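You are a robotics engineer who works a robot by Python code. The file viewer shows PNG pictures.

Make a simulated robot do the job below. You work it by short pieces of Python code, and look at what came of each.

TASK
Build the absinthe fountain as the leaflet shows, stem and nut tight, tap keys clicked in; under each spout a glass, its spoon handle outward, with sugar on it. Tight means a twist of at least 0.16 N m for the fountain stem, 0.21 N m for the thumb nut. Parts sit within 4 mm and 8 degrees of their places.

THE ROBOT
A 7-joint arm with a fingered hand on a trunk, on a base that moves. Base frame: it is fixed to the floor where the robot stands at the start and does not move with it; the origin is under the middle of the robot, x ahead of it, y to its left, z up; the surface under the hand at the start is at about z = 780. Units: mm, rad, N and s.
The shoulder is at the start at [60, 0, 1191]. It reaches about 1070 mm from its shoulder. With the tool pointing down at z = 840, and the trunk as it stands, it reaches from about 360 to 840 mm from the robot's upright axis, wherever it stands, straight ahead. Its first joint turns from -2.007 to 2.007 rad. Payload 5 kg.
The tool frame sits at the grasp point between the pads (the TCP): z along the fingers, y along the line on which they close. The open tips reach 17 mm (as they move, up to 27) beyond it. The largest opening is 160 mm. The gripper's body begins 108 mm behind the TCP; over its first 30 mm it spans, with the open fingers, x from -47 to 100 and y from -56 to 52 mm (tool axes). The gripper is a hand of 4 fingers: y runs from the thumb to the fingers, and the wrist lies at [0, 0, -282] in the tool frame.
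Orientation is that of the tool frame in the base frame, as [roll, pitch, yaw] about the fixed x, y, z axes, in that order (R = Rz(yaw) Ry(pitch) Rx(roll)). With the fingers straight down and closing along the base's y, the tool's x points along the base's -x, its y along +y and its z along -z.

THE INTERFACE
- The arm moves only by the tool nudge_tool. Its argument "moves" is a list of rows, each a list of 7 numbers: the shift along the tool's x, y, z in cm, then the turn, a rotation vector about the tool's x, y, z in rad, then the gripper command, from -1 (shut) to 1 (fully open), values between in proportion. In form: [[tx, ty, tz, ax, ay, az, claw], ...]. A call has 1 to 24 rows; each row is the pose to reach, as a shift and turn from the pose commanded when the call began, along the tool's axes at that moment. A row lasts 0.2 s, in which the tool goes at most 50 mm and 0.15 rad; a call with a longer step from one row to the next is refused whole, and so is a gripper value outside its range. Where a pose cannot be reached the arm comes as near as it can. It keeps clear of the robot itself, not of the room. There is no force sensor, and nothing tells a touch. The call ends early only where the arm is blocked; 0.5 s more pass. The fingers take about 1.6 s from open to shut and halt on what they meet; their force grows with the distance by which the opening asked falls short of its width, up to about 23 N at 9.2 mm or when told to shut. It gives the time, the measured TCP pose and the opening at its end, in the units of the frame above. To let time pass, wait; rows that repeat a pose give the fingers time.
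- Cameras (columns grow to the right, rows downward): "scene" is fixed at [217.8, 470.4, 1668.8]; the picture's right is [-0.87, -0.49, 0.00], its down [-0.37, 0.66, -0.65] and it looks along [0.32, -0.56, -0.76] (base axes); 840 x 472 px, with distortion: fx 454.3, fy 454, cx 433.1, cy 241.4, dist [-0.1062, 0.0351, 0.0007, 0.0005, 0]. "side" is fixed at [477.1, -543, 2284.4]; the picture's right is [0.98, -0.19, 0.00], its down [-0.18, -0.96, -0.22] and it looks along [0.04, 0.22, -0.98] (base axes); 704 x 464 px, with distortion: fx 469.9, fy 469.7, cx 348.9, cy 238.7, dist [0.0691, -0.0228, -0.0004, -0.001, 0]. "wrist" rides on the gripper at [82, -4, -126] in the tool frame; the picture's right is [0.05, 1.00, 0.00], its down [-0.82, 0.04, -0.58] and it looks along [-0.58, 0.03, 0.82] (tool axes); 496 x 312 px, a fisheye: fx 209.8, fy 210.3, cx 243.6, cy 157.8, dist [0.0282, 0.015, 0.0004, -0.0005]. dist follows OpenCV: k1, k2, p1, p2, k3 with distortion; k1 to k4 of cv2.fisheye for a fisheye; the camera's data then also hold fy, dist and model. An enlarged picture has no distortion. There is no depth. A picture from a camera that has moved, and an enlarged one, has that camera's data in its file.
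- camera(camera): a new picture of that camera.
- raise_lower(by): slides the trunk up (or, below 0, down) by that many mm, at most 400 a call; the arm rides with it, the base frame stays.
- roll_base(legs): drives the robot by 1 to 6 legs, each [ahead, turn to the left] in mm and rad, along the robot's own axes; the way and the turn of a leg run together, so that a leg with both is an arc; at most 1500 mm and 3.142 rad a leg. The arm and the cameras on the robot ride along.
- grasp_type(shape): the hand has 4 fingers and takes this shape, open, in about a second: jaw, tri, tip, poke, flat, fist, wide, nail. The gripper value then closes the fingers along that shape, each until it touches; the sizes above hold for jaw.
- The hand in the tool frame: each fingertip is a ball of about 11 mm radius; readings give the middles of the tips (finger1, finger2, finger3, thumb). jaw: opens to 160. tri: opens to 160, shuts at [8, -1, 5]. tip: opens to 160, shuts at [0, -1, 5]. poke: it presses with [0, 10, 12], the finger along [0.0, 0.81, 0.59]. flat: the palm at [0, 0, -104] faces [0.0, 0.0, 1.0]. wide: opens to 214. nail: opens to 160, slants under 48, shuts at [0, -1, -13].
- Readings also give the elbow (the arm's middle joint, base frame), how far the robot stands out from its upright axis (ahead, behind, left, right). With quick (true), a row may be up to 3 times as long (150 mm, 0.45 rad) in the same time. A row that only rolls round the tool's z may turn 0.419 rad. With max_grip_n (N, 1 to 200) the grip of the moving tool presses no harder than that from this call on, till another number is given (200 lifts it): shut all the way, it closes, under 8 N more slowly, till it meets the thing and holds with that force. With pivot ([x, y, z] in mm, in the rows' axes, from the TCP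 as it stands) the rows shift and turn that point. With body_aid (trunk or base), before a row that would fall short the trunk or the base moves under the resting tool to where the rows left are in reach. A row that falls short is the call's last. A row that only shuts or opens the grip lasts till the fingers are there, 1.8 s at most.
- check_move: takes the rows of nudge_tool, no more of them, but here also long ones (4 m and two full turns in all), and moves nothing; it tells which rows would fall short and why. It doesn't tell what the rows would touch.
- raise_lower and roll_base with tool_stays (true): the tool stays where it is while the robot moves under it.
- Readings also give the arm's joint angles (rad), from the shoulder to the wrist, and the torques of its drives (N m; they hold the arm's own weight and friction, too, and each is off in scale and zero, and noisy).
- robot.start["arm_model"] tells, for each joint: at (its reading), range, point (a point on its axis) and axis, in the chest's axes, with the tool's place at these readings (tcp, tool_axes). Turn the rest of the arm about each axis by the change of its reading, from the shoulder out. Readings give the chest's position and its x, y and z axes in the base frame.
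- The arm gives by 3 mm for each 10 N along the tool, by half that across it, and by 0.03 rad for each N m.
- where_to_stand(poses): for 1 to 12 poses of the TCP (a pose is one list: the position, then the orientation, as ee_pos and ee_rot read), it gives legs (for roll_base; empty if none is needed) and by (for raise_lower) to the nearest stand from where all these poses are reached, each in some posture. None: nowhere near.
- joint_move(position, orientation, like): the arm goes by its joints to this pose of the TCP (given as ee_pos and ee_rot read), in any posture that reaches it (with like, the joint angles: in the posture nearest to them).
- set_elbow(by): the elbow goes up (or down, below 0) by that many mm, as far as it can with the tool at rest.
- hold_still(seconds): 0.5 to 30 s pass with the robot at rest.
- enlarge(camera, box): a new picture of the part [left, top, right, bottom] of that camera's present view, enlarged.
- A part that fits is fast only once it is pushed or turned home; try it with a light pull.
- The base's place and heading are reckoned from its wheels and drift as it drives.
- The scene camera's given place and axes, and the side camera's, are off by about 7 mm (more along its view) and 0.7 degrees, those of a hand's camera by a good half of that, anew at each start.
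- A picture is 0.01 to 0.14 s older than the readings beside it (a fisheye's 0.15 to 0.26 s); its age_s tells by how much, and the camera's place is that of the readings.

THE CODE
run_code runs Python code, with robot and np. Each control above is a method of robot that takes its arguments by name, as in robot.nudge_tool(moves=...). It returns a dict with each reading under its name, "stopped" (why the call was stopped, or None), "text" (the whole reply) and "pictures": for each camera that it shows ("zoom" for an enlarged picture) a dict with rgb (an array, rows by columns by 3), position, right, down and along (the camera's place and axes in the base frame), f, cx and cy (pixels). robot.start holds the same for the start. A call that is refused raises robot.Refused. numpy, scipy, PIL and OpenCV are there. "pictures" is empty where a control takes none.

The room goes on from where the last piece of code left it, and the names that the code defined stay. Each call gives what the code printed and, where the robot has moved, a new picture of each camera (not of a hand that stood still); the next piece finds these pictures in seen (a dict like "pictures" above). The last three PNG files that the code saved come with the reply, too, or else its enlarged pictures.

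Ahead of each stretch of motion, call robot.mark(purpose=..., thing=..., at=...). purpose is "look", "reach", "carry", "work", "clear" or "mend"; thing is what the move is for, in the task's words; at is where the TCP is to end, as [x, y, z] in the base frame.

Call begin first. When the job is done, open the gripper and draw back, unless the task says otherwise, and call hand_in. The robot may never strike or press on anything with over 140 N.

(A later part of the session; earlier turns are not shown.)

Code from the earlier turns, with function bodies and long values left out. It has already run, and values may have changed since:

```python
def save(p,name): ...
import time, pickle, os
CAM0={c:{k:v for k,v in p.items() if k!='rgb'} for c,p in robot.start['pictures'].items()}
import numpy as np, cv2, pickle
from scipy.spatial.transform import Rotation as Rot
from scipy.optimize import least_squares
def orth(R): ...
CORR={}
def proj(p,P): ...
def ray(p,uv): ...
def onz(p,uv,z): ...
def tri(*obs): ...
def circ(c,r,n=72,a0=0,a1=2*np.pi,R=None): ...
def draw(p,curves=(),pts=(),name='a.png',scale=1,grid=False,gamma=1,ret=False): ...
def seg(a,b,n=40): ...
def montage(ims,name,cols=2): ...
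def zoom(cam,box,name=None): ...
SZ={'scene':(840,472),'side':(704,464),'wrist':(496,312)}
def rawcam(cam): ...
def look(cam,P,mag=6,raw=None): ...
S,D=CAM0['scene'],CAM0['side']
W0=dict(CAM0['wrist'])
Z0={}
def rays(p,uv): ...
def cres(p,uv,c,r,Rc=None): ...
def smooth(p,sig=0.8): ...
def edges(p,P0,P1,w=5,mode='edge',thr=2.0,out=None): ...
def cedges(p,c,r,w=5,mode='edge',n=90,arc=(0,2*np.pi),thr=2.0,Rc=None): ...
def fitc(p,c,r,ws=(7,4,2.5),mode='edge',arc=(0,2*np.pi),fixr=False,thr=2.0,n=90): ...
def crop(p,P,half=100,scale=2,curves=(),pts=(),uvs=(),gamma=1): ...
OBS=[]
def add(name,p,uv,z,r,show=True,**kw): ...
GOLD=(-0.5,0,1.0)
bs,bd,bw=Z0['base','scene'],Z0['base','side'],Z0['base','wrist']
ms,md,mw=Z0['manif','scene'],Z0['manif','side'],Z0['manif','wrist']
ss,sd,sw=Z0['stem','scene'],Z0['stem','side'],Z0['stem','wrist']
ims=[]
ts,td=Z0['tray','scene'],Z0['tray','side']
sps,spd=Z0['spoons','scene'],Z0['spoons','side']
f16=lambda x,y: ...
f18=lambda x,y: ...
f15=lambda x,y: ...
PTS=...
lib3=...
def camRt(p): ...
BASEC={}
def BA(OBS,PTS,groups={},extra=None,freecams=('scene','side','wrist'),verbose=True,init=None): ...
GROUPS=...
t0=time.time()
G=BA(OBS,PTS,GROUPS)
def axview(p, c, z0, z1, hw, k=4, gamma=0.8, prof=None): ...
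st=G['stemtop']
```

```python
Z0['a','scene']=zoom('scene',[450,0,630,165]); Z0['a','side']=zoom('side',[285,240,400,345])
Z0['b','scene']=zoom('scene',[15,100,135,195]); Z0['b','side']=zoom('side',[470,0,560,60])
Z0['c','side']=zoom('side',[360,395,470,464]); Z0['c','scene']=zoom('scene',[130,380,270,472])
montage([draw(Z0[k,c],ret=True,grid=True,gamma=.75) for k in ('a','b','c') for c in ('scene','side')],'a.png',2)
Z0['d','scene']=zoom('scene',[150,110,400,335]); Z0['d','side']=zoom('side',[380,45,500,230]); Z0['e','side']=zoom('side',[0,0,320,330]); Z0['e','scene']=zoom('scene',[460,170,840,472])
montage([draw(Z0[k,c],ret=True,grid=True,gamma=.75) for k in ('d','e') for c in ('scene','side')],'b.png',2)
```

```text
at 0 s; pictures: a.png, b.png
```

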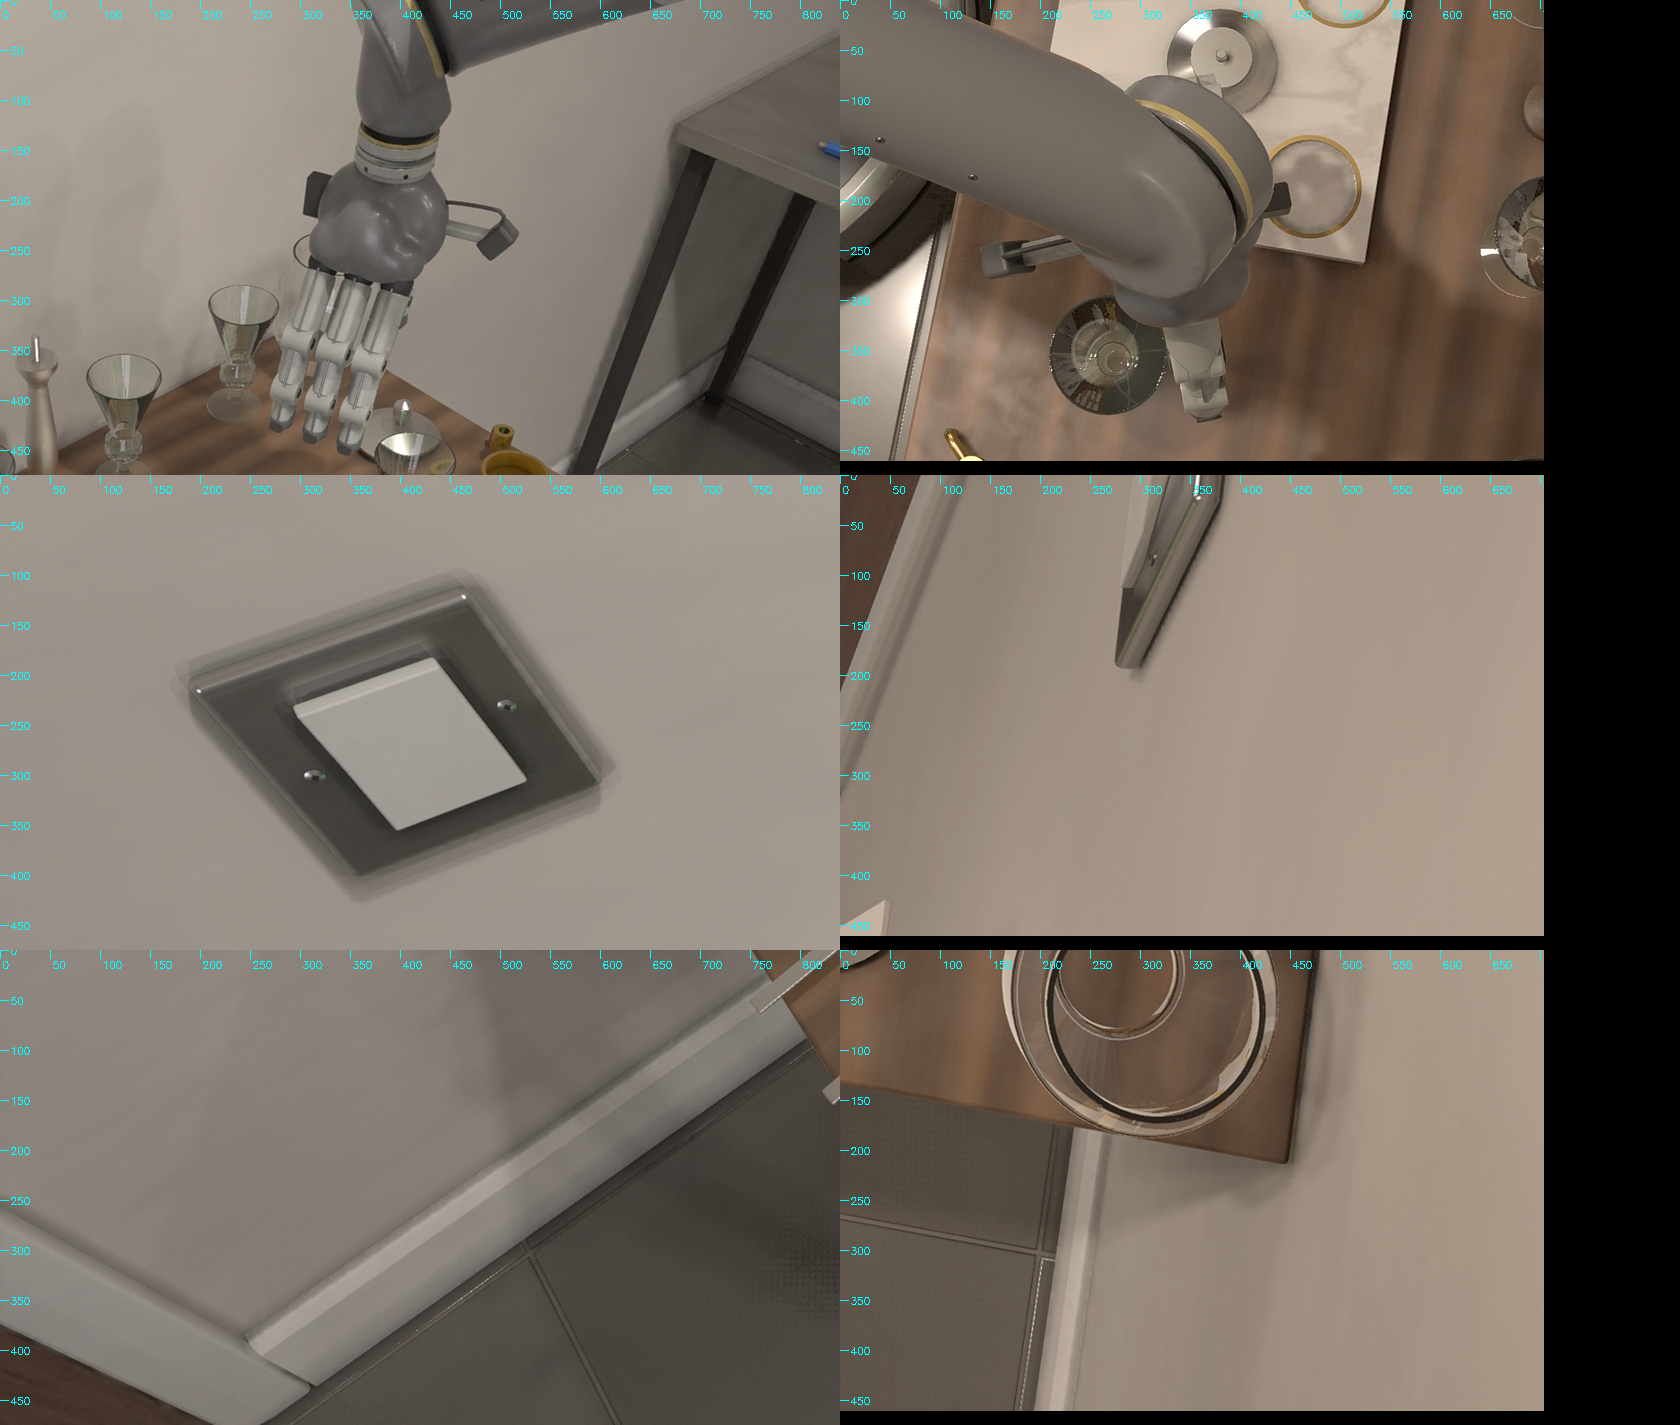

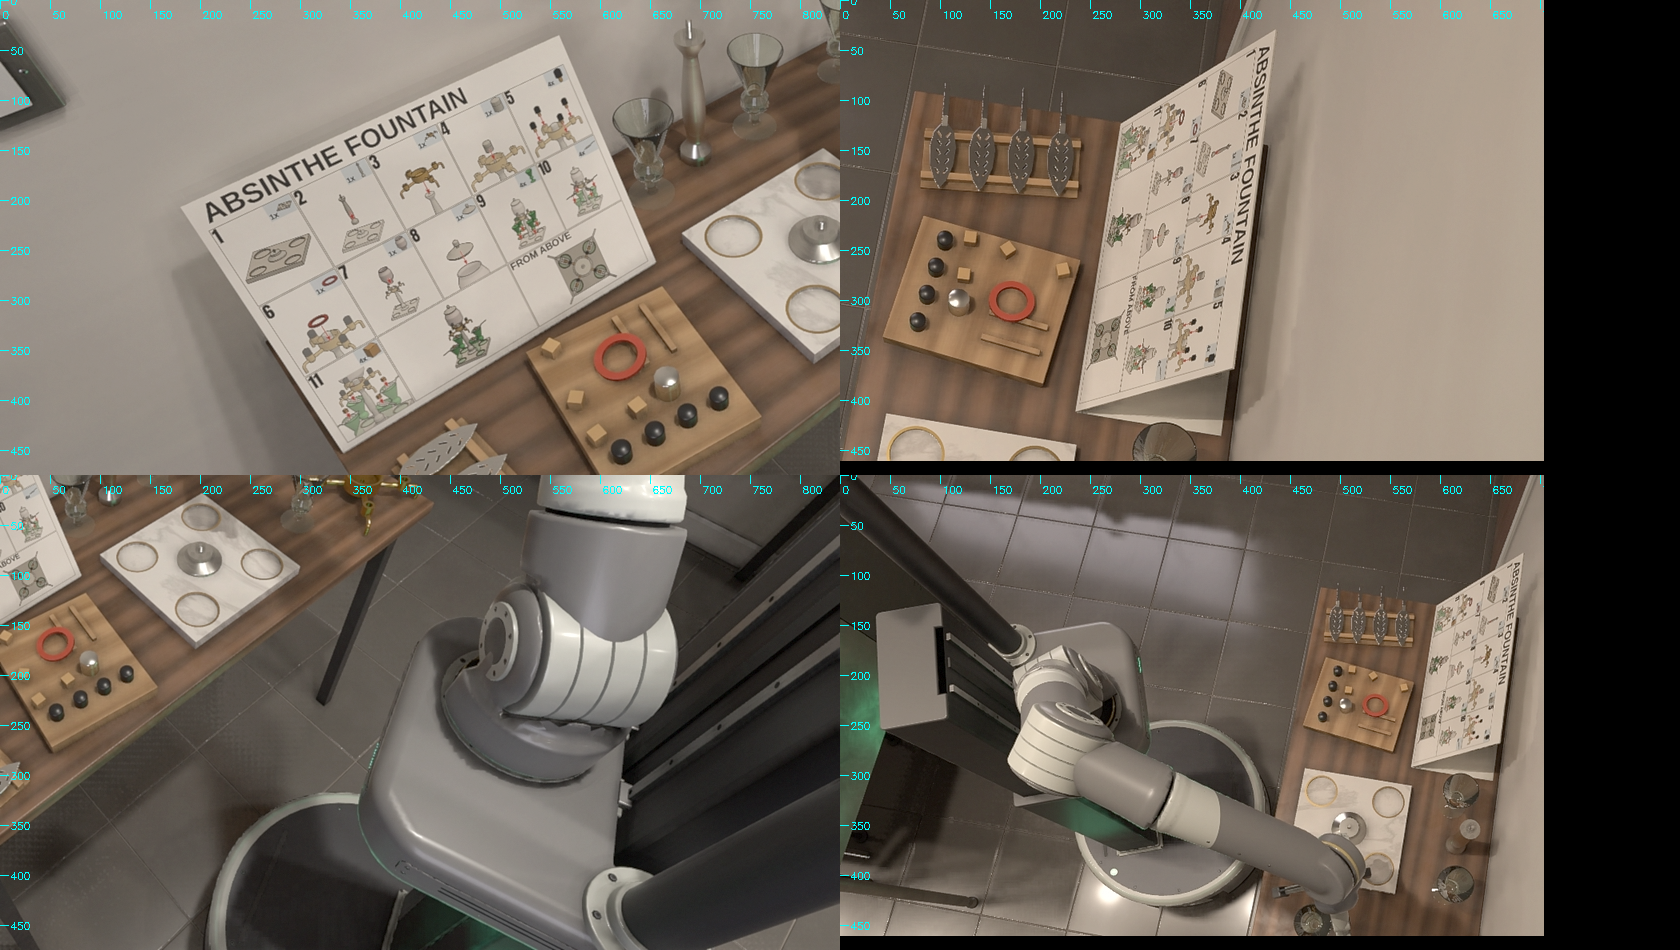

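```python
def setframe():
    global C,U,V,TH
    C=np.mean([G[k][:3] for k in GROUPS['ring']],0); C[2]=0
    d=G['ringFL'][:2]-G['ringNL'][:2]+G['ringFR'][:2]-G['ringNR'][:2]; e=G['ringFL'][:2]-G['ringFR'][:2]+G['ringNL'][:2]-G['ringNR'][:2]
    TH=(np.arctan2(d[1],d[0])+np.arctan2(e[1],e[0])-np.pi/2)/2
    U=np.array([np.cos(TH),np.sin(TH),0]); V=np.array([-np.sin(TH),np.cos(TH),0])
setframe()
def uvz(P): P=np.asarray(P,float)[:3]; return np.array([(P-C)@U,(P-C)@V,P[2]])
def W(u,v,z): return C+u*U+v*V+np.array([0,0,z])
print(C,np.degrees(TH))
def T(n,*o):
    P,e=tri(*o); print(n,P.round(1),uvz(P).round(1),e); return P
a,b=Z0['b','scene'],Z0['b','side']
T('switch BR front',(a,(597,308)),(b,(276,188))); T('rocker',(a,(526,305)),(b,(283,112)))
a,b=Z0['d','scene'],Z0['d','side']
LF=[T('leafTL',(a,(181,208)),(b,(435,31))),T('leafTR',(a,(558,36)),(b,(394,369))),T('leafBR',(a,(655,262)),(b,(236,410))),T('leafBL',(a,(343,452)),(b,(281,123)))]
print('leaf back',uvz(onz(b,(381,435),780)))
for n,p,uv,z in (('tableFR',Z0['c','side'],(448,212),780),('tablefar',sd,(497,20),780),('tablefar',sd,(450,440),780),('skirt',Z0['c','side'],(230,200),0),('skirt',Z0['c','side'],(196,440),0),('skirt',Z0['c','scene'],(318,437),0),('skirt',Z0['c','scene'],(812,97),0),('tableNR',md,(103,396),780),('tableNL',spd,(183,145),780)):
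    print(n,uvz(onz(p,uv,z)).round(1))
def Rof(rot): return Rot.from_euler('xyz',rot).as_matrix()
R0=Rof(robot.start['ee_rot']); p0=np.array(robot.start['ee_pos'])
a,b=Z0['a','scene'],Z0['a','side']
for n,o in dict(box=((a,(313,172)),(b,(447,184))),box2=((a,(303,213)),(b,(451,206))),cam=((a,(519,232)),(b,(142,250))),cam2=((a,(494,262)),(b,(146,272)))).items():
    P,e=tri(*o); print(n,((P-p0)@R0).round(1),e)
for k in G:
    if not k.endswith('_o'): print(k,uvz(G[k]).round(1))
print('robot',uvz([0,0,0]))
for uv in ((365,240),(360,335),(420,165),(615,435)): print('chest',onz(Z0['e','scene'],uv,1075).round(0))
for uv in ((296,160),(310,270),(175,168)): print('chest',onz(Z0['e','side'],uv,1075).round(0))
```

```text
[ 523.005 -268.007    0.   ] -20.482450256104507
switch BR front [1042.5  207.9 1152.5] [ 320.1  627.6 1152.5] [0.32, 0.32]
rocker [1045.3  227.  1166.6] [ 316.   646.4 1166.6] [0.07, 0.07]
leafTL [ 983.4  195.4 1044.2] [ 269.1  595.2 1044.2] [0.5, 0.5]
leafTR [ 838.3 -200.3 1043.7] [ 271.7  173.7 1043.7] [0.1, 0.1]
leafBR [ 695.2 -145.3  785.6] [118.4 175.2 785.6] [0.27, 0.27]
leafBL [842.1 249.  786.1] [118.  595.9 786.1] [0.55, 0.55]
leaf back [311.878 175.331 780.   ]
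tableFR [ 325.9 -470.3  780. ]
tablefar [322.8 165.  780. ]
tablefar [326.3 -69.6 780. ]
skirt [ 312.9 -590.4    0. ]
skirt [ 313.  -750.7    0. ]
skirt [ 310.3 1014.1    0. ]
skirt [301.8 621.8   0. ]
tableNR [-173.3 -470.6  780. ]
tableNL [-174.   600.2  780. ]
box [ -59.6    6.  -161.4] [1.95, 1.95]
box2 [ -63.6   -1.  -122.2] [0.36, 0.36]
cam [ 106.4    2.4 -155.3] [1.88, 1.88]
cam2 [ 101.2   -4.6 -124.6] [6.35, 6.35]
ringNL [-78.2  78.2 800.1]
ringFL [ 78.2  78.2 800.1]
ringFR [ 78.2 -78.2 800.1]
ringNR [-78.2 -78.2 800.1]
boss [  0.   -0.1 825.1]
cup [ -65.2 -371.7  836.3]
t1 [-120.7 -316.3  828.3]
t2 [-120.7 -427.2  828.3]
t3 [  -9.8 -427.2  828.3]
t4 [  -9.8 -316.3  828.3]
stemtop [245.4   8.1 980.9]
gA [224.9 102.  915.2]
gB [240.1 -97.  915.2]
gC [ 253.3 -279.9  915.2]
gD [ -35.8 -224.9  915.2]
resrim [ 232.8 -397.3  941.7]
lid [  87.3 -373.3  791.3]
trayFL [ 91.9 378.3 801.5]
trayNR [-149.2  227.8  801.5]
trayNL [-126.6  406.5  801.5]
tip1 [-113.3  453.5  795.8]
tip2 [-59.1 458.7 795.8]
tip3 [ -4.9 463.5 795.8]
h1 [-131.8  607.4  803.1]
h2 [-78.  612.6 803.1]
h3 [-23.8 617.2 803.1]
h4 [ 30.3 622.5 803.1]
baseFL [125.3 125.3 799.5]
robot [-583.722   68.053    0.   ]
chest [ 187.   73. 1075.]
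chest [ 162.  171. 1075.]
chest [ 162.  -46. 1075.]
chest [ -50.  150. 1075.]
chest [ 172.  146. 1075.]
chest [ 171.  -86. 1075.]
chest [ -67.  175. 1075.]
at 0 s; pictures: none, as the robot has not moved
```

```python
AM=robot.start['arm_model']; Q0=np.array(AM['at']); AP=np.array(AM['point']); AX=np.array(AM['axis']); AX/=np.linalg.norm(AX,axis=1)[:,None]; QR=np.array(AM['range'])
TR0=orth(np.array(AM['tool_axes']).T); TP0=np.array(AM['tcp'])
def fk(q,all=False):
    R=np.eye(3); t=np.zeros(3); pts=[]; axs=[]
    for i in range(7):
        pts.append(R@AP[i]+t); axs.append(R@AX[i])
        Ri=Rot.from_rotvec(AX[i]*(q[i]-Q0[i])).as_matrix(); t=t+R@(AP[i]-Ri@AP[i]); R=R@Ri
    return (R@TP0+t,R@TR0,np.array(pts),np.array(axs)) if all else (R@TP0+t,R@TR0)
def Rz(a): return Rot.from_rotvec([0,0,a]).as_matrix()
def ik(P,R,stand,zc,q0,w=0.3):
    Rc=Rz(stand[2]); Pl=Rc.T@(np.array(P)-[stand[0],stand[1],zc]); Rl=Rc.T@R
    def f(q):
        p,r=fk(q); return np.r_[(p-Pl),300*Rot.from_matrix(r@Rl.T).as_rotvec(),w*(q-q0)]
    s=least_squares(f,np.clip(q0,QR[:,0]+1e-3,QR[:,1]-1e-3),bounds=(QR[:,0],QR[:,1]))
    return s.x,np.linalg.norm(s.fun[:6])
def ori(az,tilt=0,roll=0):
    # az: heading (deg, from +u towards +v) the fingers lean to / camera is opposite to; tilt from straight down; roll about tool z
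    a=TH+np.radians(az)
    return Rz(a)@Rot.from_rotvec([0,-np.radians(tilt),0]).as_matrix()@np.diag([-1.,1,-1])@Rz(np.radians(roll))
print(ori(0,45))
a=Z0['a','side']
for uv in ((432,165),(400,100),(330,75),(330,295),(405,240)): print('wrist housing',(onz(a,uv,1312)-p0).round(0)[:2])
q00=np.array(robot.start['joint angles'])
tests=[('stem',W(245,8,930),ori(0)),('stem place',W(0,0,990),ori(0)),('manif',W(-65,-372,820),ori(0)),('lid',W(87,-373,820),ori(0)),('lid place',W(0,0,1240),ori(0)),
('res',W(233,-397,880),ori(25,65)),('res place',W(0,0,1145),ori(25,65)),('gC',W(253,-280,880),ori(-20,50)),('gA',W(225,102,880),ori(20,45)),
('FL',W(78,78,900),ori(-70,45)),('FR',W(78,-78,900),ori(70,45)),('NL',W(-78,78,900),ori(-80,45)),('NR',W(-78,-78,900),ori(80,45)),('spoon',W(35,570,805),ori(-85))]
for stand in ((0,0,0),(88,-22,-0.5),(115,-30,-0.5)):
    print(stand,uvz([stand[0],stand[1],0]))
    for n,P,R in tests:
        q,e=ik(P,R,stand,1190,q00); print('  ',n,q.round(2),round(e,1))
```

```text
[[-0.662  0.35   0.662]
 [ 0.247  0.937 -0.247]
 [-0.707  0.    -0.707]]
wrist housing [50.  2.]
wrist housing [41. 36.]
wrist housing [10. 54.]
wrist housing [ -9. -49.]
wrist housing [ 31. -31.]
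(0, 0, 0) [-583.722   68.053    0.   ]
   stem [ 0.55  1.32  0.39  0.47 -0.88  1.66 -2.09] 0.0
   stem place [ 0.95  0.56  0.54  1.82 -0.64  1.01 -1.72] 0.0
   manif [ 1.38  1.07  0.39  1.35 -0.72  0.95 -2.32] 0.0
   lid [ 1.1   1.44  0.39  0.52 -0.83  1.44 -2.53] 0.0
   lid place [ 1.03  0.32  0.65  1.48 -0.71  1.69 -2.1 ] 0.0
   res [ 1.51  2.    2.07  0.76 -1.57  1.06 -3.  ] 55.3
   res place [ 1.95  0.32  1.09  2.38 -1.26 -0.75 -0.78] 0.0
   gC [ 0.98  1.11  0.23  1.33  0.11 -0.17 -1.85] 0.0
   gA [ 0.85  1.    0.53  1.68 -0.16 -0.15 -2.02] 0.0
   FL [ 0.38  0.93  0.45  1.71 -1.79  1.39  0.53] 0.0
   FR [ 1.71  1.79  1.61  1.56 -1.57  1.38 -3.  ] 39.2
   NL [ 0.43  0.82  0.56  2.08 -1.75  1.47  0.87] 0.0
   NR [ 1.95  1.69  1.5   1.92 -1.54  1.41 -3.  ] 70.9
   spoon [-0.28  1.3   0.19  0.82 -0.54  1.22  0.37] 0.0
(88, -22, -0.5) [-493.587   78.237    0.   ]
   stem [ 0.25  0.99  0.54  1.23 -0.86  1.24 -1.72] 0.0
   stem place [ 0.68  0.41  0.76  2.13 -0.64  0.88 -1.6 ] 0.0
   manif [ 1.08  0.95  0.46  1.67 -0.82  0.79 -2.21] 0.0
   lid [ 0.82  1.15  0.47  1.19 -0.84  1.07 -2.27] 0.0
   lid place [ 0.9   0.04  0.9   1.79 -0.5   1.59 -2.17] 0.0
   res [ 1.26  2.07  1.97  1.05 -1.57  1.13 -3.  ] 28.7
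   res place [ 1.95  1.25  1.77  2.57 -1.34  0.34 -1.62] 13.1
   gC [ 0.69  0.99  0.41  1.71  0.21 -0.41 -1.99] 0.0
   gA [ 0.44  0.9   0.59  2.01  0.04 -0.38 -2.11] 0.0
   FL [ 0.07  0.95  0.76  1.98 -2.03  1.64  0.67] 0.0
   FR [ 1.41  1.81  1.56  1.81 -1.57  1.39 -3.  ] 21.0
   NL [ 0.05  0.88  0.82  2.3  -1.89  1.68  1.04] 0.0
   NR [ 1.72  1.72  1.47  2.19 -1.57  1.41 -3.  ] 62.5
   spoon [-0.87  1.14  0.16  1.17 -0.46  0.99  0.58] 0.0
(115, -30, -0.5) [-465.495   80.191    0.   ]
   stem [ 0.3   0.92  0.56  1.37 -0.85  1.17 -1.67] 0.0
   stem place [ 0.74  0.35  0.79  2.21 -0.6   0.83 -1.62] 0.0
   manif [ 1.12  0.92  0.46  1.73 -0.82  0.75 -2.22] 0.0
   lid [ 0.87  1.11  0.47  1.29 -0.83  1.01 -2.25] 0.0
   lid place [ 0.91 -0.07  0.83  1.86 -0.42  1.58 -2.27] 0.0
   res [ 1.34  2.09  1.94  1.12 -1.57  1.15 -3.  ] 26.6
   res place [-0.62 -0.31 -0.8   2.45  0.64  0.45 -3.  ] 121.4
   gC [ 0.77  0.97  0.46  1.79  0.19 -0.46 -1.99] 0.0
   gA [ 0.49  0.89  0.62  2.09  0.06 -0.44 -2.12] 0.0
   FL [ 0.1   0.94  0.8   2.07 -2.06  1.67  0.72] 0.0
   FR [ 1.49  1.81  1.54  1.88 -1.57  1.4  -3.  ] 20.8
   NL [ 0.06  0.88  0.85  2.37 -1.89  1.69  1.11] 0.0
   NR [ 1.79  1.7   1.45  2.25 -1.57  1.41 -3.  ] 66.9
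   spoon [-0.92  1.08  0.12  1.28 -0.39  0.92  0.6 ] 0.0
at 0 s; pictures: none, as the robot has not moved
```

```python
rs=G['resrim']
Z0['res2','wrist']=zoom('wrist',[35,105,150,215])
prof=[(780,29),(798,29),(840,60),(900,60),(941.7,45)]
Z0['res2','side']=look('side',[rs[0],rs[1],860],9)
Z0['lid','scene']=look('scene',[474,-648,810],9)
montage([axview(Z0['res2','wrist'],rs,740,990,80,3,prof=prof),draw(Z0['res2','side'],[circ([rs[0],rs[1],z],r) for z,r in prof],ret=True,gamma=.8),axview(Z0['lid','scene'],G['lid'],750,870,60,5),axview(Z0['lid','wrist'],G['lid'],730,880,60,5)],'a.png',2)
nut=T('nut',(ts,f16(835,295)),(td,f18(542,471)))
keys=[T('key%d'%i,(ts,f16(*a)),(td,f18(*b))) for i,(a,b) in enumerate([((622,630),(483,216)),((780,545),(445,330)),((933,462),(406,446)),((1082,380),(367,563))])]
Z0['nut','scene']=look('scene',nut,12); Z0['key','scene']=look('scene',keys[2],12)
montage([axview(Z0['nut','scene'],nut,775,860,30,8),axview(Z0['key','scene'],keys[2],775,860,30,8)],'b.png',2)
```

```text
nut [569.8  19.9 831.4] [-56.9 286.1 831.4] [0.14, 0.14]
key0 [568.3 111.8 818.9] [-90.5 371.7 818.9] [0.08, 0.08]
key1 [549.5  76.4 818.8] [-95.7 332.  818.8] [0.05, 0.05]
key2 [530.7  41.  818.6] [-100.9  292.1  818.6] [0.02, 0.02]
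key3 [512.    5.3 818.9] [-106.   252.2  818.9] [0.01, 0.01]
at 0 s; pictures: a.png, b.png
```

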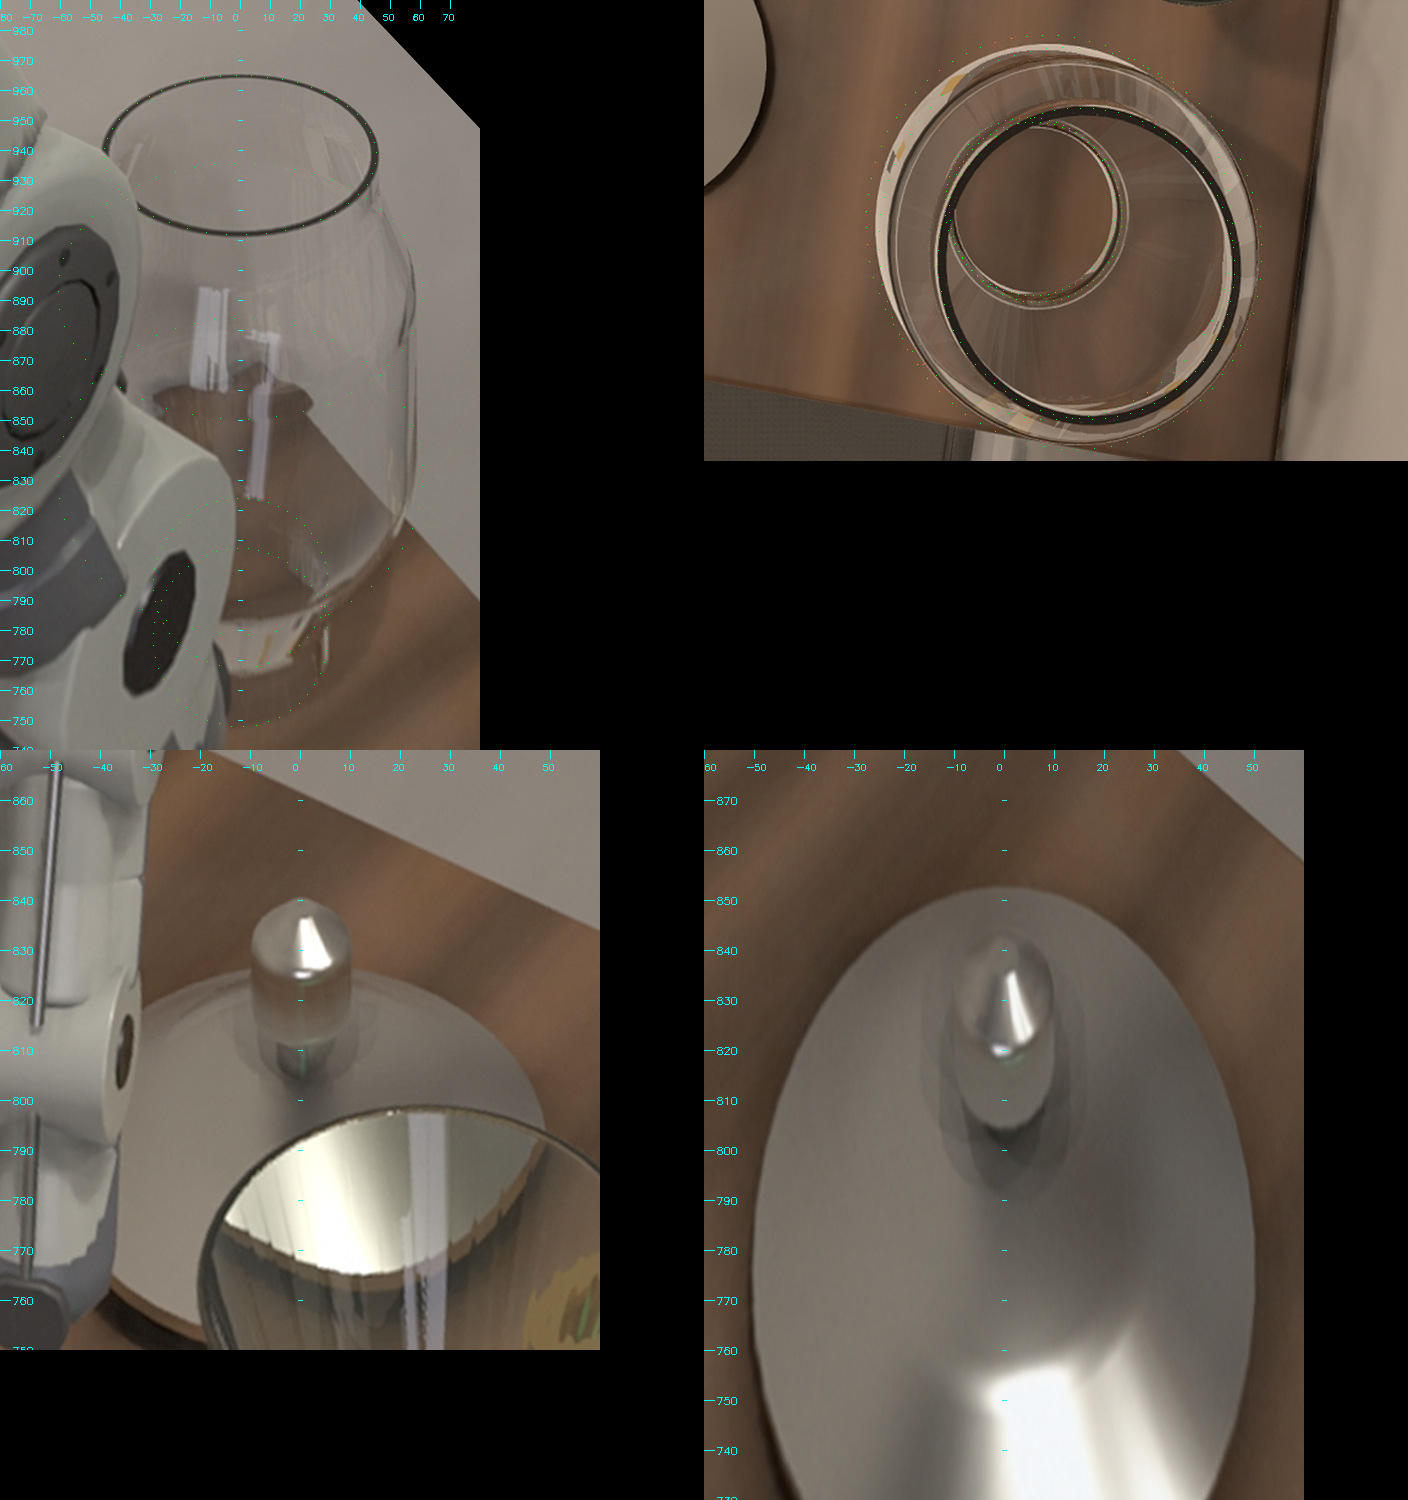

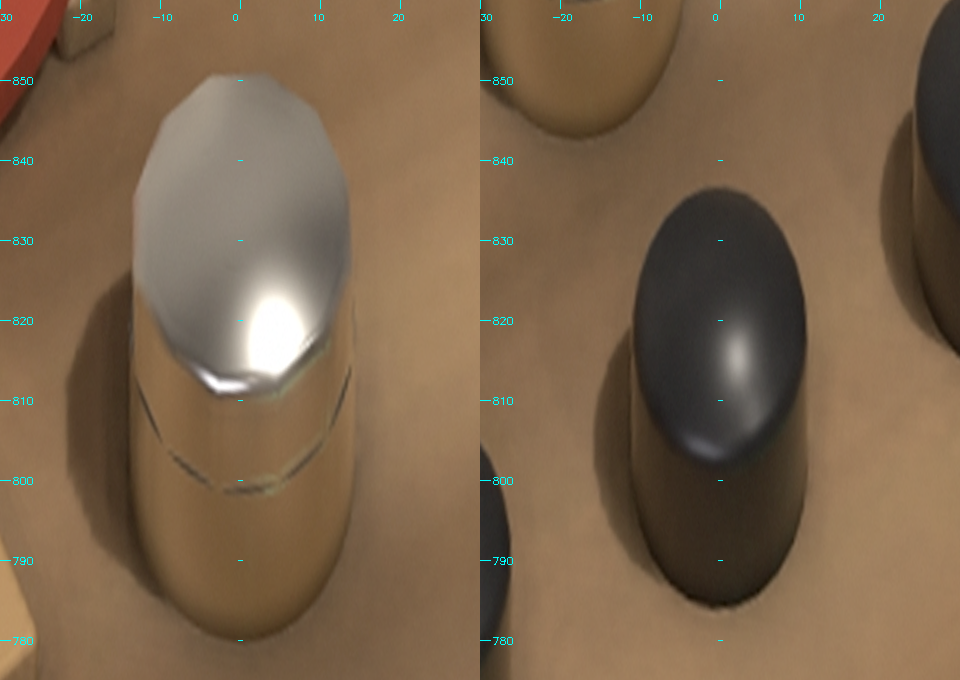

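```python
LOG=[]
def upd(r,show=True):
    global cur,P_,R_
    cur=r; P_=np.array(r['ee_pos'],float); R_=Rof(r['ee_rot']); LOG.append({k:v for k,v in r.items() if k not in('pictures','text')})
    if show: print('t',r['time_s'],'stop',r['stopped'],'uvz',uvz(P_).round(1),'rot',r['ee_rot'],'w',r['width'],'\n  q',r['joint angles'],'tau',r['joint torques'])
    return r
robot.mark(purpose='reach',thing='fountain stem',at=[756,-346,935])
r=upd(robot.roll_base(legs=[[0,-0.69],[130,0]],tool_stays=True))
print(r['text'])
```

```text
t 9.1 stop None uvz [  -3.5 -165.7 1029.8] rot [-3.138, -0.002, 3.126] w 159.9 
  q [0.841, 0.363, 0.922, 2.105, -0.656, 0.991, -2.22] tau [-1.33, -12.59, 1.89, -10.88, -0.15, -0.09, -0.04]
time_s: 9.1
ee_pos: [461.7, -422.0, 1029.8]
ee_rot: [-3.138, -0.002, 3.126]
width: 159.9
shape: jaw
fingertips: [[29.9, 90.1, 5.2], [0.6, 89.7, 6.2], [-29.6, 90.6, 5.7], [0.0, -91.8, 4.4]]
joint angles: [0.841, 0.363, 0.922, 2.105, -0.656, 0.991, -2.22]
joint torques: [-1.33, -12.59, 1.89, -10.88, -0.15, -0.09, -0.04]
elbow: [175.0, -280.7, 1544.7]
trunk travel left (down, up): [-800.0, 190.0]
robot x, y, heading: [96.4, -82.9, -0.711]
stands out: [578.0, 302.0, 345.0, 345.0]
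chest position: [96.5, -82.2, 1191.1]
chest axes: [[0.755, -0.6557, 0.0003], [0.6557, 0.755, 0.0], [-0.0002, 0.0002, 1.0]]
at 9 s; pictures: scene, wrist, side
```

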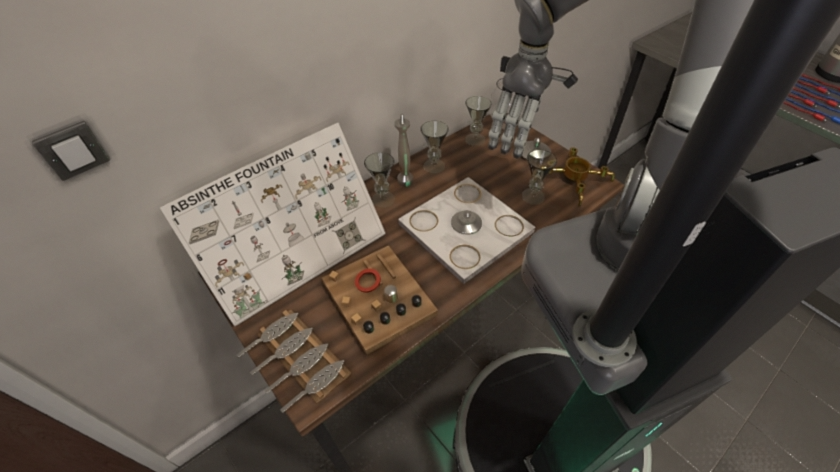

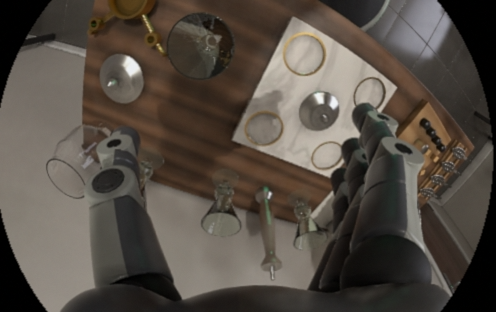

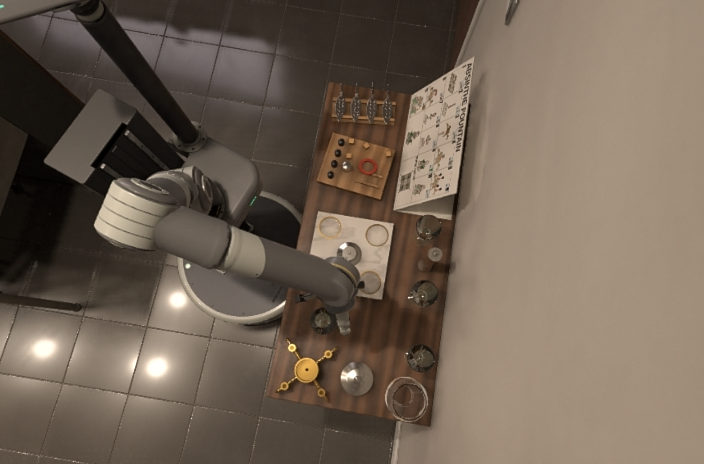

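```python
print({c:(seen[c]['position'],seen[c]['along']) for c in seen})
src=open('lib3.py').read()
src=src.replace("    for c in ('scene','side','wrist'): var((c,'bias'),0.)\n","    stands=sorted({f['p'].get('stand') for n,f in OBS if f['p'].get('stand')})\n    for s_ in stands:\n        for i in range(3): var((s_,i),BASEC[s_][i]*(1000 if i==2 else 1))\n")
src=src.replace("v[3:]/=1000; CORR[c]=v\n","v[3:]/=1000; CORR[c]=v\n        for s_ in stands: BASEC[s_]=x[idx[s_,0]:idx[s_,0]+3]/[1,1,1000]\n")
src=src.replace("        out.append(np.array([x[idx[c,'bias']] for c in ('scene','side','wrist')]))\n","")
src=src.replace("    if verbose:\n","    if verbose:\n        print(BASEC)\n").replace("BASEC={}\n","BASEC=globals().get('BASEC',{})\n")
open('lib3.py','w').write(src); exec(src)
STAND='s1'; th=0.0155
BASEC[STAND]=np.r_[(p0-Rz(th)@np.array(cur['ee_pos']))[:2],th]
def upd(r,show=True):
    global cur,P_,R_,NPOSE,WR
    cur=r; refresh(); LOG.append({k:v for k,v in r.items() if k not in('pictures','text')}); NPOSE=len(LOG); WR=None
    if show: print('t',r['time_s'],'stop',r['stopped'],'uvz',uvz(P_).round(1),'ori',oridesc(R_),'w',r['width'],'\n  q',r['joint angles'],'tau',r['joint torques'])
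    return r
def refresh():
    global P_,R_
    b=BASEC[STAND]; P_=Rz(b[2])@np.array(cur['ee_pos'],float)+[b[0],b[1],0]; R_=Rz(b[2])@Rof(cur['ee_rot'])
def toRep(P):
    b=BASEC[STAND]; return Rz(-b[2])@(np.array(P)-[b[0],b[1],0])
def oridesc(R):
    M=Rz(-TH)@R; return 'z=%s ydir=%.1f yz=%.3f'%(M[:,2].round(3),np.degrees(np.arctan2(M[1,1],M[0,1])),M[2,1])
def mark(purpose,thing,P): robot.mark(purpose=purpose,thing=thing,at=[round(float(x),1) for x in toRep(P)])
NPOSE=len(LOG); WR=None
def tag(p,cam):
    p=dict(p); p['cam']=cam
    if cam=='wrist': p['stand']=STAND; p['pose']='p%02d'%NPOSE; p['tcp']=(np.array(cur['ee_pos'],float),Rof(cur['ee_rot']))
    return p
def zoom(cam,box,name=None):
    p=tag(robot.enlarge(camera=cam,box=[float(b) for b in box])['pictures']['zoom'],cam)
    if name: save(p,name)
    return p
def rawcam(cam):
    global WR
    if cam!='wrist': return CAM0[cam]
    if WR is None: WR=tag(robot.camera(camera='wrist')['pictures']['wrist'],'wrist')
    return WR
def lookat(cam,pts,margin=1.3,minw=None):
    raw=rawcam(cam); u=proj(raw,np.atleast_2d(pts)); Wd,Hd=SZ[cam]
    c=(u.max(0)+u.min(0))/2; s=(u.max(0)-u.min(0))*margin
    asp=1 if cam=='wrist' else Hd/Wd
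    w=max(s[0],s[1]/asp,minw or Wd/6.); h=w*asp
    if not(0<c[0]<Wd and 0<c[1]<Hd): return None
    box=[max(0,c[0]-w/2),max(0,c[1]-h/2),min(Wd,c[0]+w/2),min(Hd,c[1]+h/2)]
    return zoom(cam,np.round(box))
MODE={'ring':GOLD,'g':'dark','res':'dark'}
def observe(names,cam='wrist',ws=(8,4,2),minn=25,**kw):
    out=[]
    for n in names:
        g=G[n]; p=lookat(cam,circ(g[:3],g[3]))
        if p is None: print(n,'not in view'); continue
        mode=GOLD if n.startswith('ring') else 'dark' if n[0]=='g' or n=='resrim' else 'edge'
        f=fitc(p,g[:3],g[3],ws=ws,mode=mode,**kw)
        if f is None or f['n']<minn: print(n,'fail',f and f['n']); continue
        print(n,cam,'d',(f['c']-g[:3]).round(1)[:2],'dr',round(f['r']-g[3],2),f['n'],round(f['rms'],2))
        h=np.abs(proj(p,circ(f['c'],f['r']))-proj(p,f['c'])).max()*1.3
        ims.append(crop(p,f['c'],h,130/h,uvs=[f['uv']])); out.append((n,f))
    return out
ims=[]; new=observe(['ringNL','ringFL','ringFR','ringNR','lid','t4','t3','gB','resrim'],ws=(12,6,2))
montage(ims,'a.png',5)
r=upd(robot.grasp_type(shape='tip')); print(r['fingertips'])
```

```text
{'scene': (array([ 217.8,  470.3, 1668.8]), array([ 0.319, -0.565, -0.761])), 'wrist': (array([ 380.9, -424.8, 1155.7]), array([ 0.577,  0.017, -0.817])), 'side': (array([ 477.1, -543. , 2284.4]), array([ 0.041,  0.216, -0.975]))}
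ringNL wrist d [ 2.9 -2.6] dr -0.15 71 0.17
ringFL wrist d [ 2.6 -2.5] dr -0.1 78 0.14
ringFR wrist d [ 2.6 -2.1] dr -0.05 90 0.13
ringNR wrist d [ 3.  -2.1] dr -0.04 90 0.13
lid wrist d [ 2.8 -1.4] dr -0.06 85 0.19
t4 wrist d [ 2.9 -1.5] dr -0.05 86 0.14
t3 wrist d [ 0.7 -2.8] dr -2.61 36 0.42
gB wrist d [ 2.6 -1.8] dr 0.07 71 0.46
resrim wrist d [ 2.3 -0.5] dr -0.51 76 0.44
t 10.0 stop None uvz [   5.  -157.7 1029.6] ori z=[-0.001 -0.004 -1.   ] ydir=110.5 yz=-0.004 w 159.9 
  q [0.841, 0.363, 0.922, 2.105, -0.656, 0.991, -2.222] tau [-1.83, -12.64, 1.47, -10.78, -0.22, -0.08, -0.08]
[[29.6, 121.3, -11.6], [0.6, 89.7, 6.2], [-30.7, 120.2, -12.3], [0.1, -93.9, 3.8]]
at 10 s; pictures: scene, wrist, side, a.png
```

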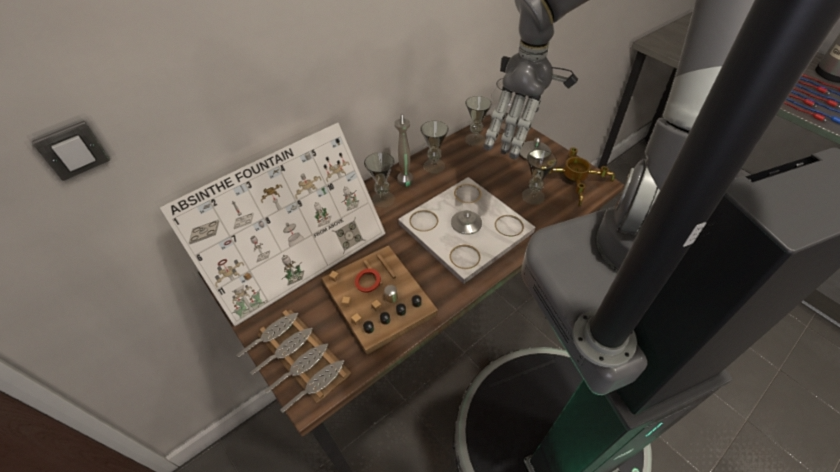

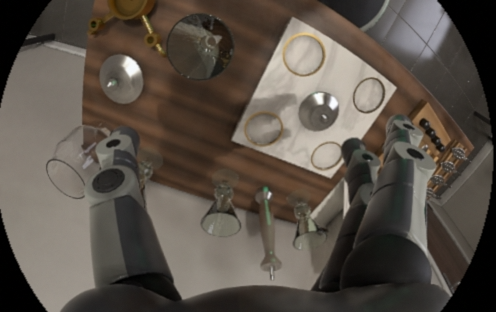

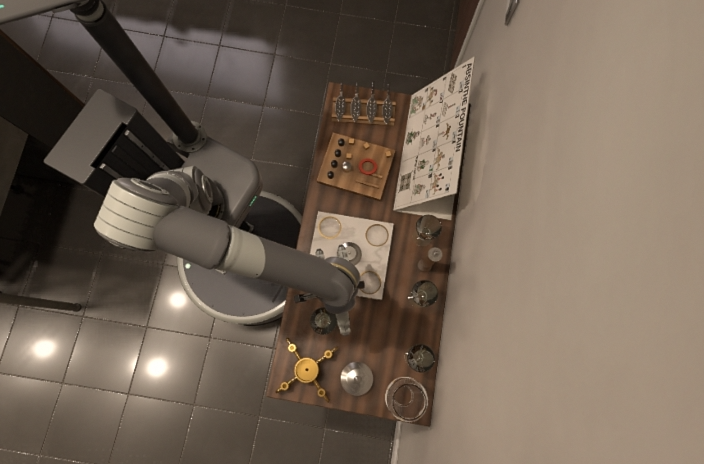

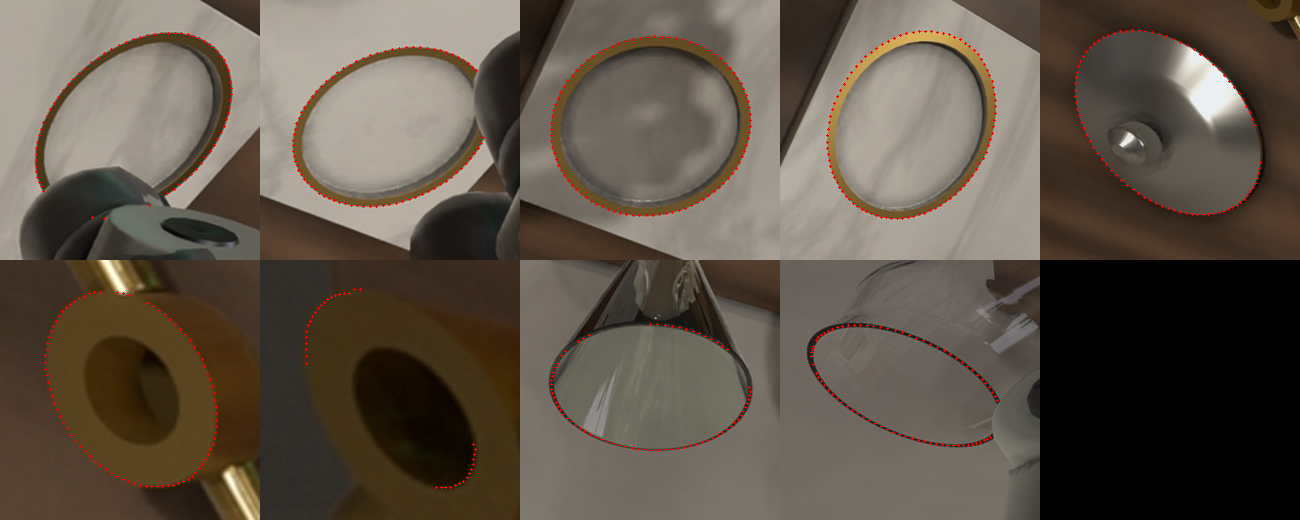

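```python
OBS+= [o for o in new if o[0]!='t3']
BASEC[STAND][:2]-=[2.8,-2.2]; refresh()
GRIP=1.0
def gw(w): return float(np.clip(w/80.-1,-1,1))
def plan(wps,v=40,wv=0.12,smooth=1.6,P0=None,R0=None):
    # wps: (P,R,width or None[,v]) ; returns rows of absolute poses
    Ps=[P_ if P0 is None else P0]; Rs=[R_ if R0 is None else R0]; gs=[GRIP]; ts=[0.]
    for w in wps:
        P=Ps[-1] if w[0] is None else np.array(w[0],float); R=Rs[-1] if w[1] is None else w[1]
        g=gs[-1] if len(w)<3 or w[2] is None else gw(w[2]); vv=w[3] if len(w)>3 else v
        rv=Rot.from_matrix(Rs[-1].T@R).as_rotvec(); ang=np.linalg.norm(rv)
        ww=wv*3 if np.linalg.norm(rv[:2])<0.02 and np.linalg.norm(P-Ps[-1])<3 else wv
        ts.append(ts[-1]+max(np.linalg.norm(P-Ps[-1])/vv,ang/ww,abs(g-gs[-1])/0.25,0.3)); Ps.append(P); Rs.append(R); gs.append(g)
    ts=np.array(ts); qs=[Rot.from_matrix(Rs[0]).as_quat()]
    from scipy.spatial.transform import Slerp
    sl=Slerp(ts,Rot.from_matrix(np.array(Rs))); Ps=np.array(Ps)
    n=int(np.ceil(ts[-1]+smooth)); out=[]
    for k in range(1,n+1):
        tt=np.clip(k*(ts[-1]+smooth)/n-np.linspace(0,smooth,9),0,ts[-1])
        out.append((np.array([np.interp(tt,ts,Ps[:,i]).mean() for i in range(3)]),sl(tt).mean().as_matrix(),float(np.interp(tt,ts,gs).mean())))
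    return out
def torows(poses,Pb,Rb):
    return [[*map(float,Rb.T@(P-Pb)/10),*map(float,Rot.from_matrix(Rb.T@R).as_rotvec()),float(np.clip(g,-1,1))] for P,R,g in poses]
def run(poses,show=True,**kw):
    global GRIP
    Pb,Rb=P_,R_; nch=int(np.ceil(len(poses)/24)); sz=int(np.ceil(len(poses)/nch))
    for i in range(0,len(poses),sz):
        ch=poses[i:i+sz]; r=robot.nudge_tool(moves=torows(ch,Pb,Rb),**kw); Pb,Rb,GRIP=ch[-1]
        if r['stopped']: print('STOPPED',r['text']); break
    upd(r,show)
    if show: print('  err',(P_-Pb).round(1),Rot.from_matrix(R_@Rb.T).as_rotvec().round(4),'rows',len(poses))
    return r
def go(wps,v=40,wv=0.12,smooth=1.6,**kw): return run(plan(wps,v,wv,smooth),**kw)
def check(wps,**k):
    ps=plan(wps,**k); idx=np.unique(np.linspace(0,len(ps)-1,min(len(ps),24)).round().astype(int))
    r=robot.check_move(moves=torows([ps[i] for i in idx],P_,R_)); print(r['text'])
def rel(rows,show=True,**kw):
    global GRIP
    r=robot.nudge_tool(moves=[[float(x) for x in row] for row in rows],**kw); GRIP=float(rows[-1][6]); return upd(r,show)
wps=[(W(60,-40,1010),ori(-5),100),(W(175,8,975),ori(0),66)]
check(wps+[(W(245,8,940),None)])
mark('reach','fountain stem',W(175,8,975))
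r=go(wps); print(r['fingertips'])
```

```text
every row is in reach
fingertips at the last pose, as now bent (base frame): [[766.0, -233.0, 952.0], [782.0, -273.0, 934.0], [822.0, -254.0, 952.0], [716.0, -443.0, 936.0]]
t 12.2 stop None uvz [173.7   9.2 976.2] ori z=[-0.002 -0.002 -1.   ] ydir=90.0 yz=-0.002 w 66.3 
  q [0.148, 0.731, 0.688, 1.662, -0.85, 1.115, -1.473] tau [-1.57, -24.55, 4.28, -11.07, 0.02, -0.13, -0.06]
  err [-0.8  1.6  1.2] [-0.001  0.002 -0.001] rows 9
[[29.6, 121.3, -11.6], [0.3, 40.5, 5.8], [-30.7, 120.2, -12.3], [-0.1, -48.2, 4.2]]
at 12 s; pictures: scene, wrist, side
```

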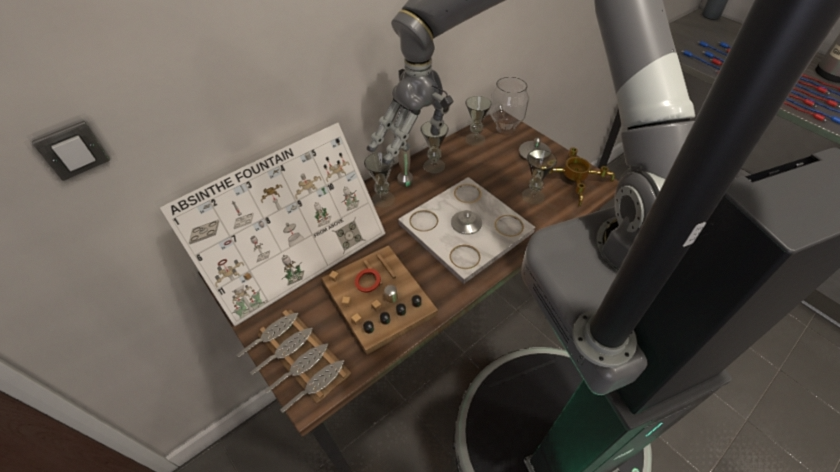

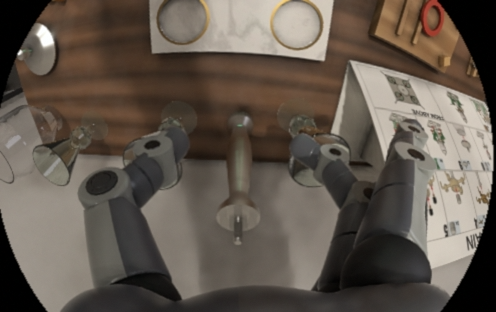

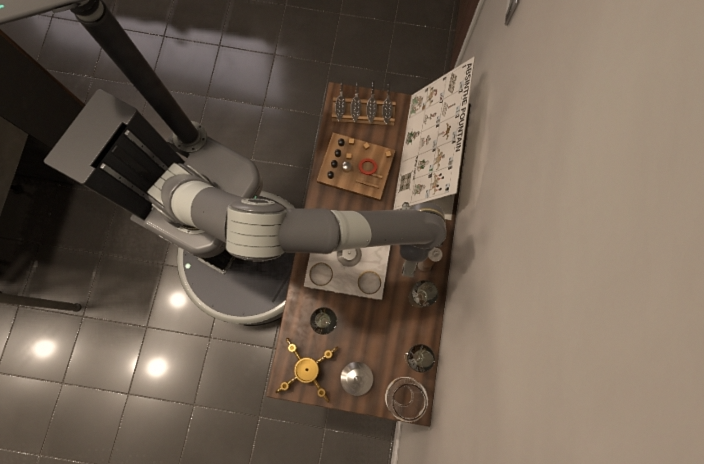

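```python
ims=[]; new=observe(['ringFL','ringFR','lid','gC','resrim'],ws=(12,6,2))+observe(['stemtop'],ws=(14,7,3),thr=0.8)
new+=observe(['resrim'],'scene',ws=(6,3,2))+observe(['lid'],'scene',ws=(5,3,2))+observe(['ringNR','ringFR'],'side',ws=(5,3,2))
montage(ims,'a.png',5)
def tipsW(): return [P_+R_@np.array(t) for t in cur['fingertips']]
def sphere(p,c,r=11):
    R,t=camRt(p); d=c-t; L=np.linalg.norm(d); d/=L; e=np.cross(d,[0,0,1.]); e/=np.linalg.norm(e); f=np.cross(d,e)
    return circ(c-d*r*r/L,r*np.sqrt(1-r*r/L/L),48,R=np.array([e,f,d]).T)
tp=tipsW(); L=[]
for cam in ('wrist','scene'):
    for t in (tp[3],tp[1]):
        p=look(cam,t,6 if cam=='wrist' else 12); L.append(draw(p,[sphere(p,x) for x in tp],tp,ret=True,gamma=.6))
montage(L,'b.png',2)
Z0['res3','scene']=look('scene',[rs[0],rs[1],860],6)
montage([axview(Z0['res3','scene'],rs,740,990,80,4,prof=[(780,29.5),(798,29.5),(835,57.5),(900,57.5),(941.7,45)]),look('scene',P_+[0,0,80],3)['rgb']],'c.png')
```

```text
ringFL wrist d [0.3 0.2] dr -0.06 90 0.17
ringFR wrist d [0.5 0.8] dr -0.08 90 0.17
lid wrist d [0.9 2.1] dr -0.18 83 0.22
gC wrist d [0.1 2.2] dr 0.29 80 0.46
resrim not in view
stemtop wrist d [-1.2  1.1] dr -0.15 85 0.2
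resrim scene d [0.1 0.9] dr -0.16 90 0.17
lid scene d [-0.1  0.4] dr 0.02 65 0.25
ringNR side d [-0.2  0.2] dr 0.01 90 0.1
ringFR side d [-0.2  0.2] dr 0.03 90 0.12
at 12 s; pictures: a.png, b.png, c.png
```

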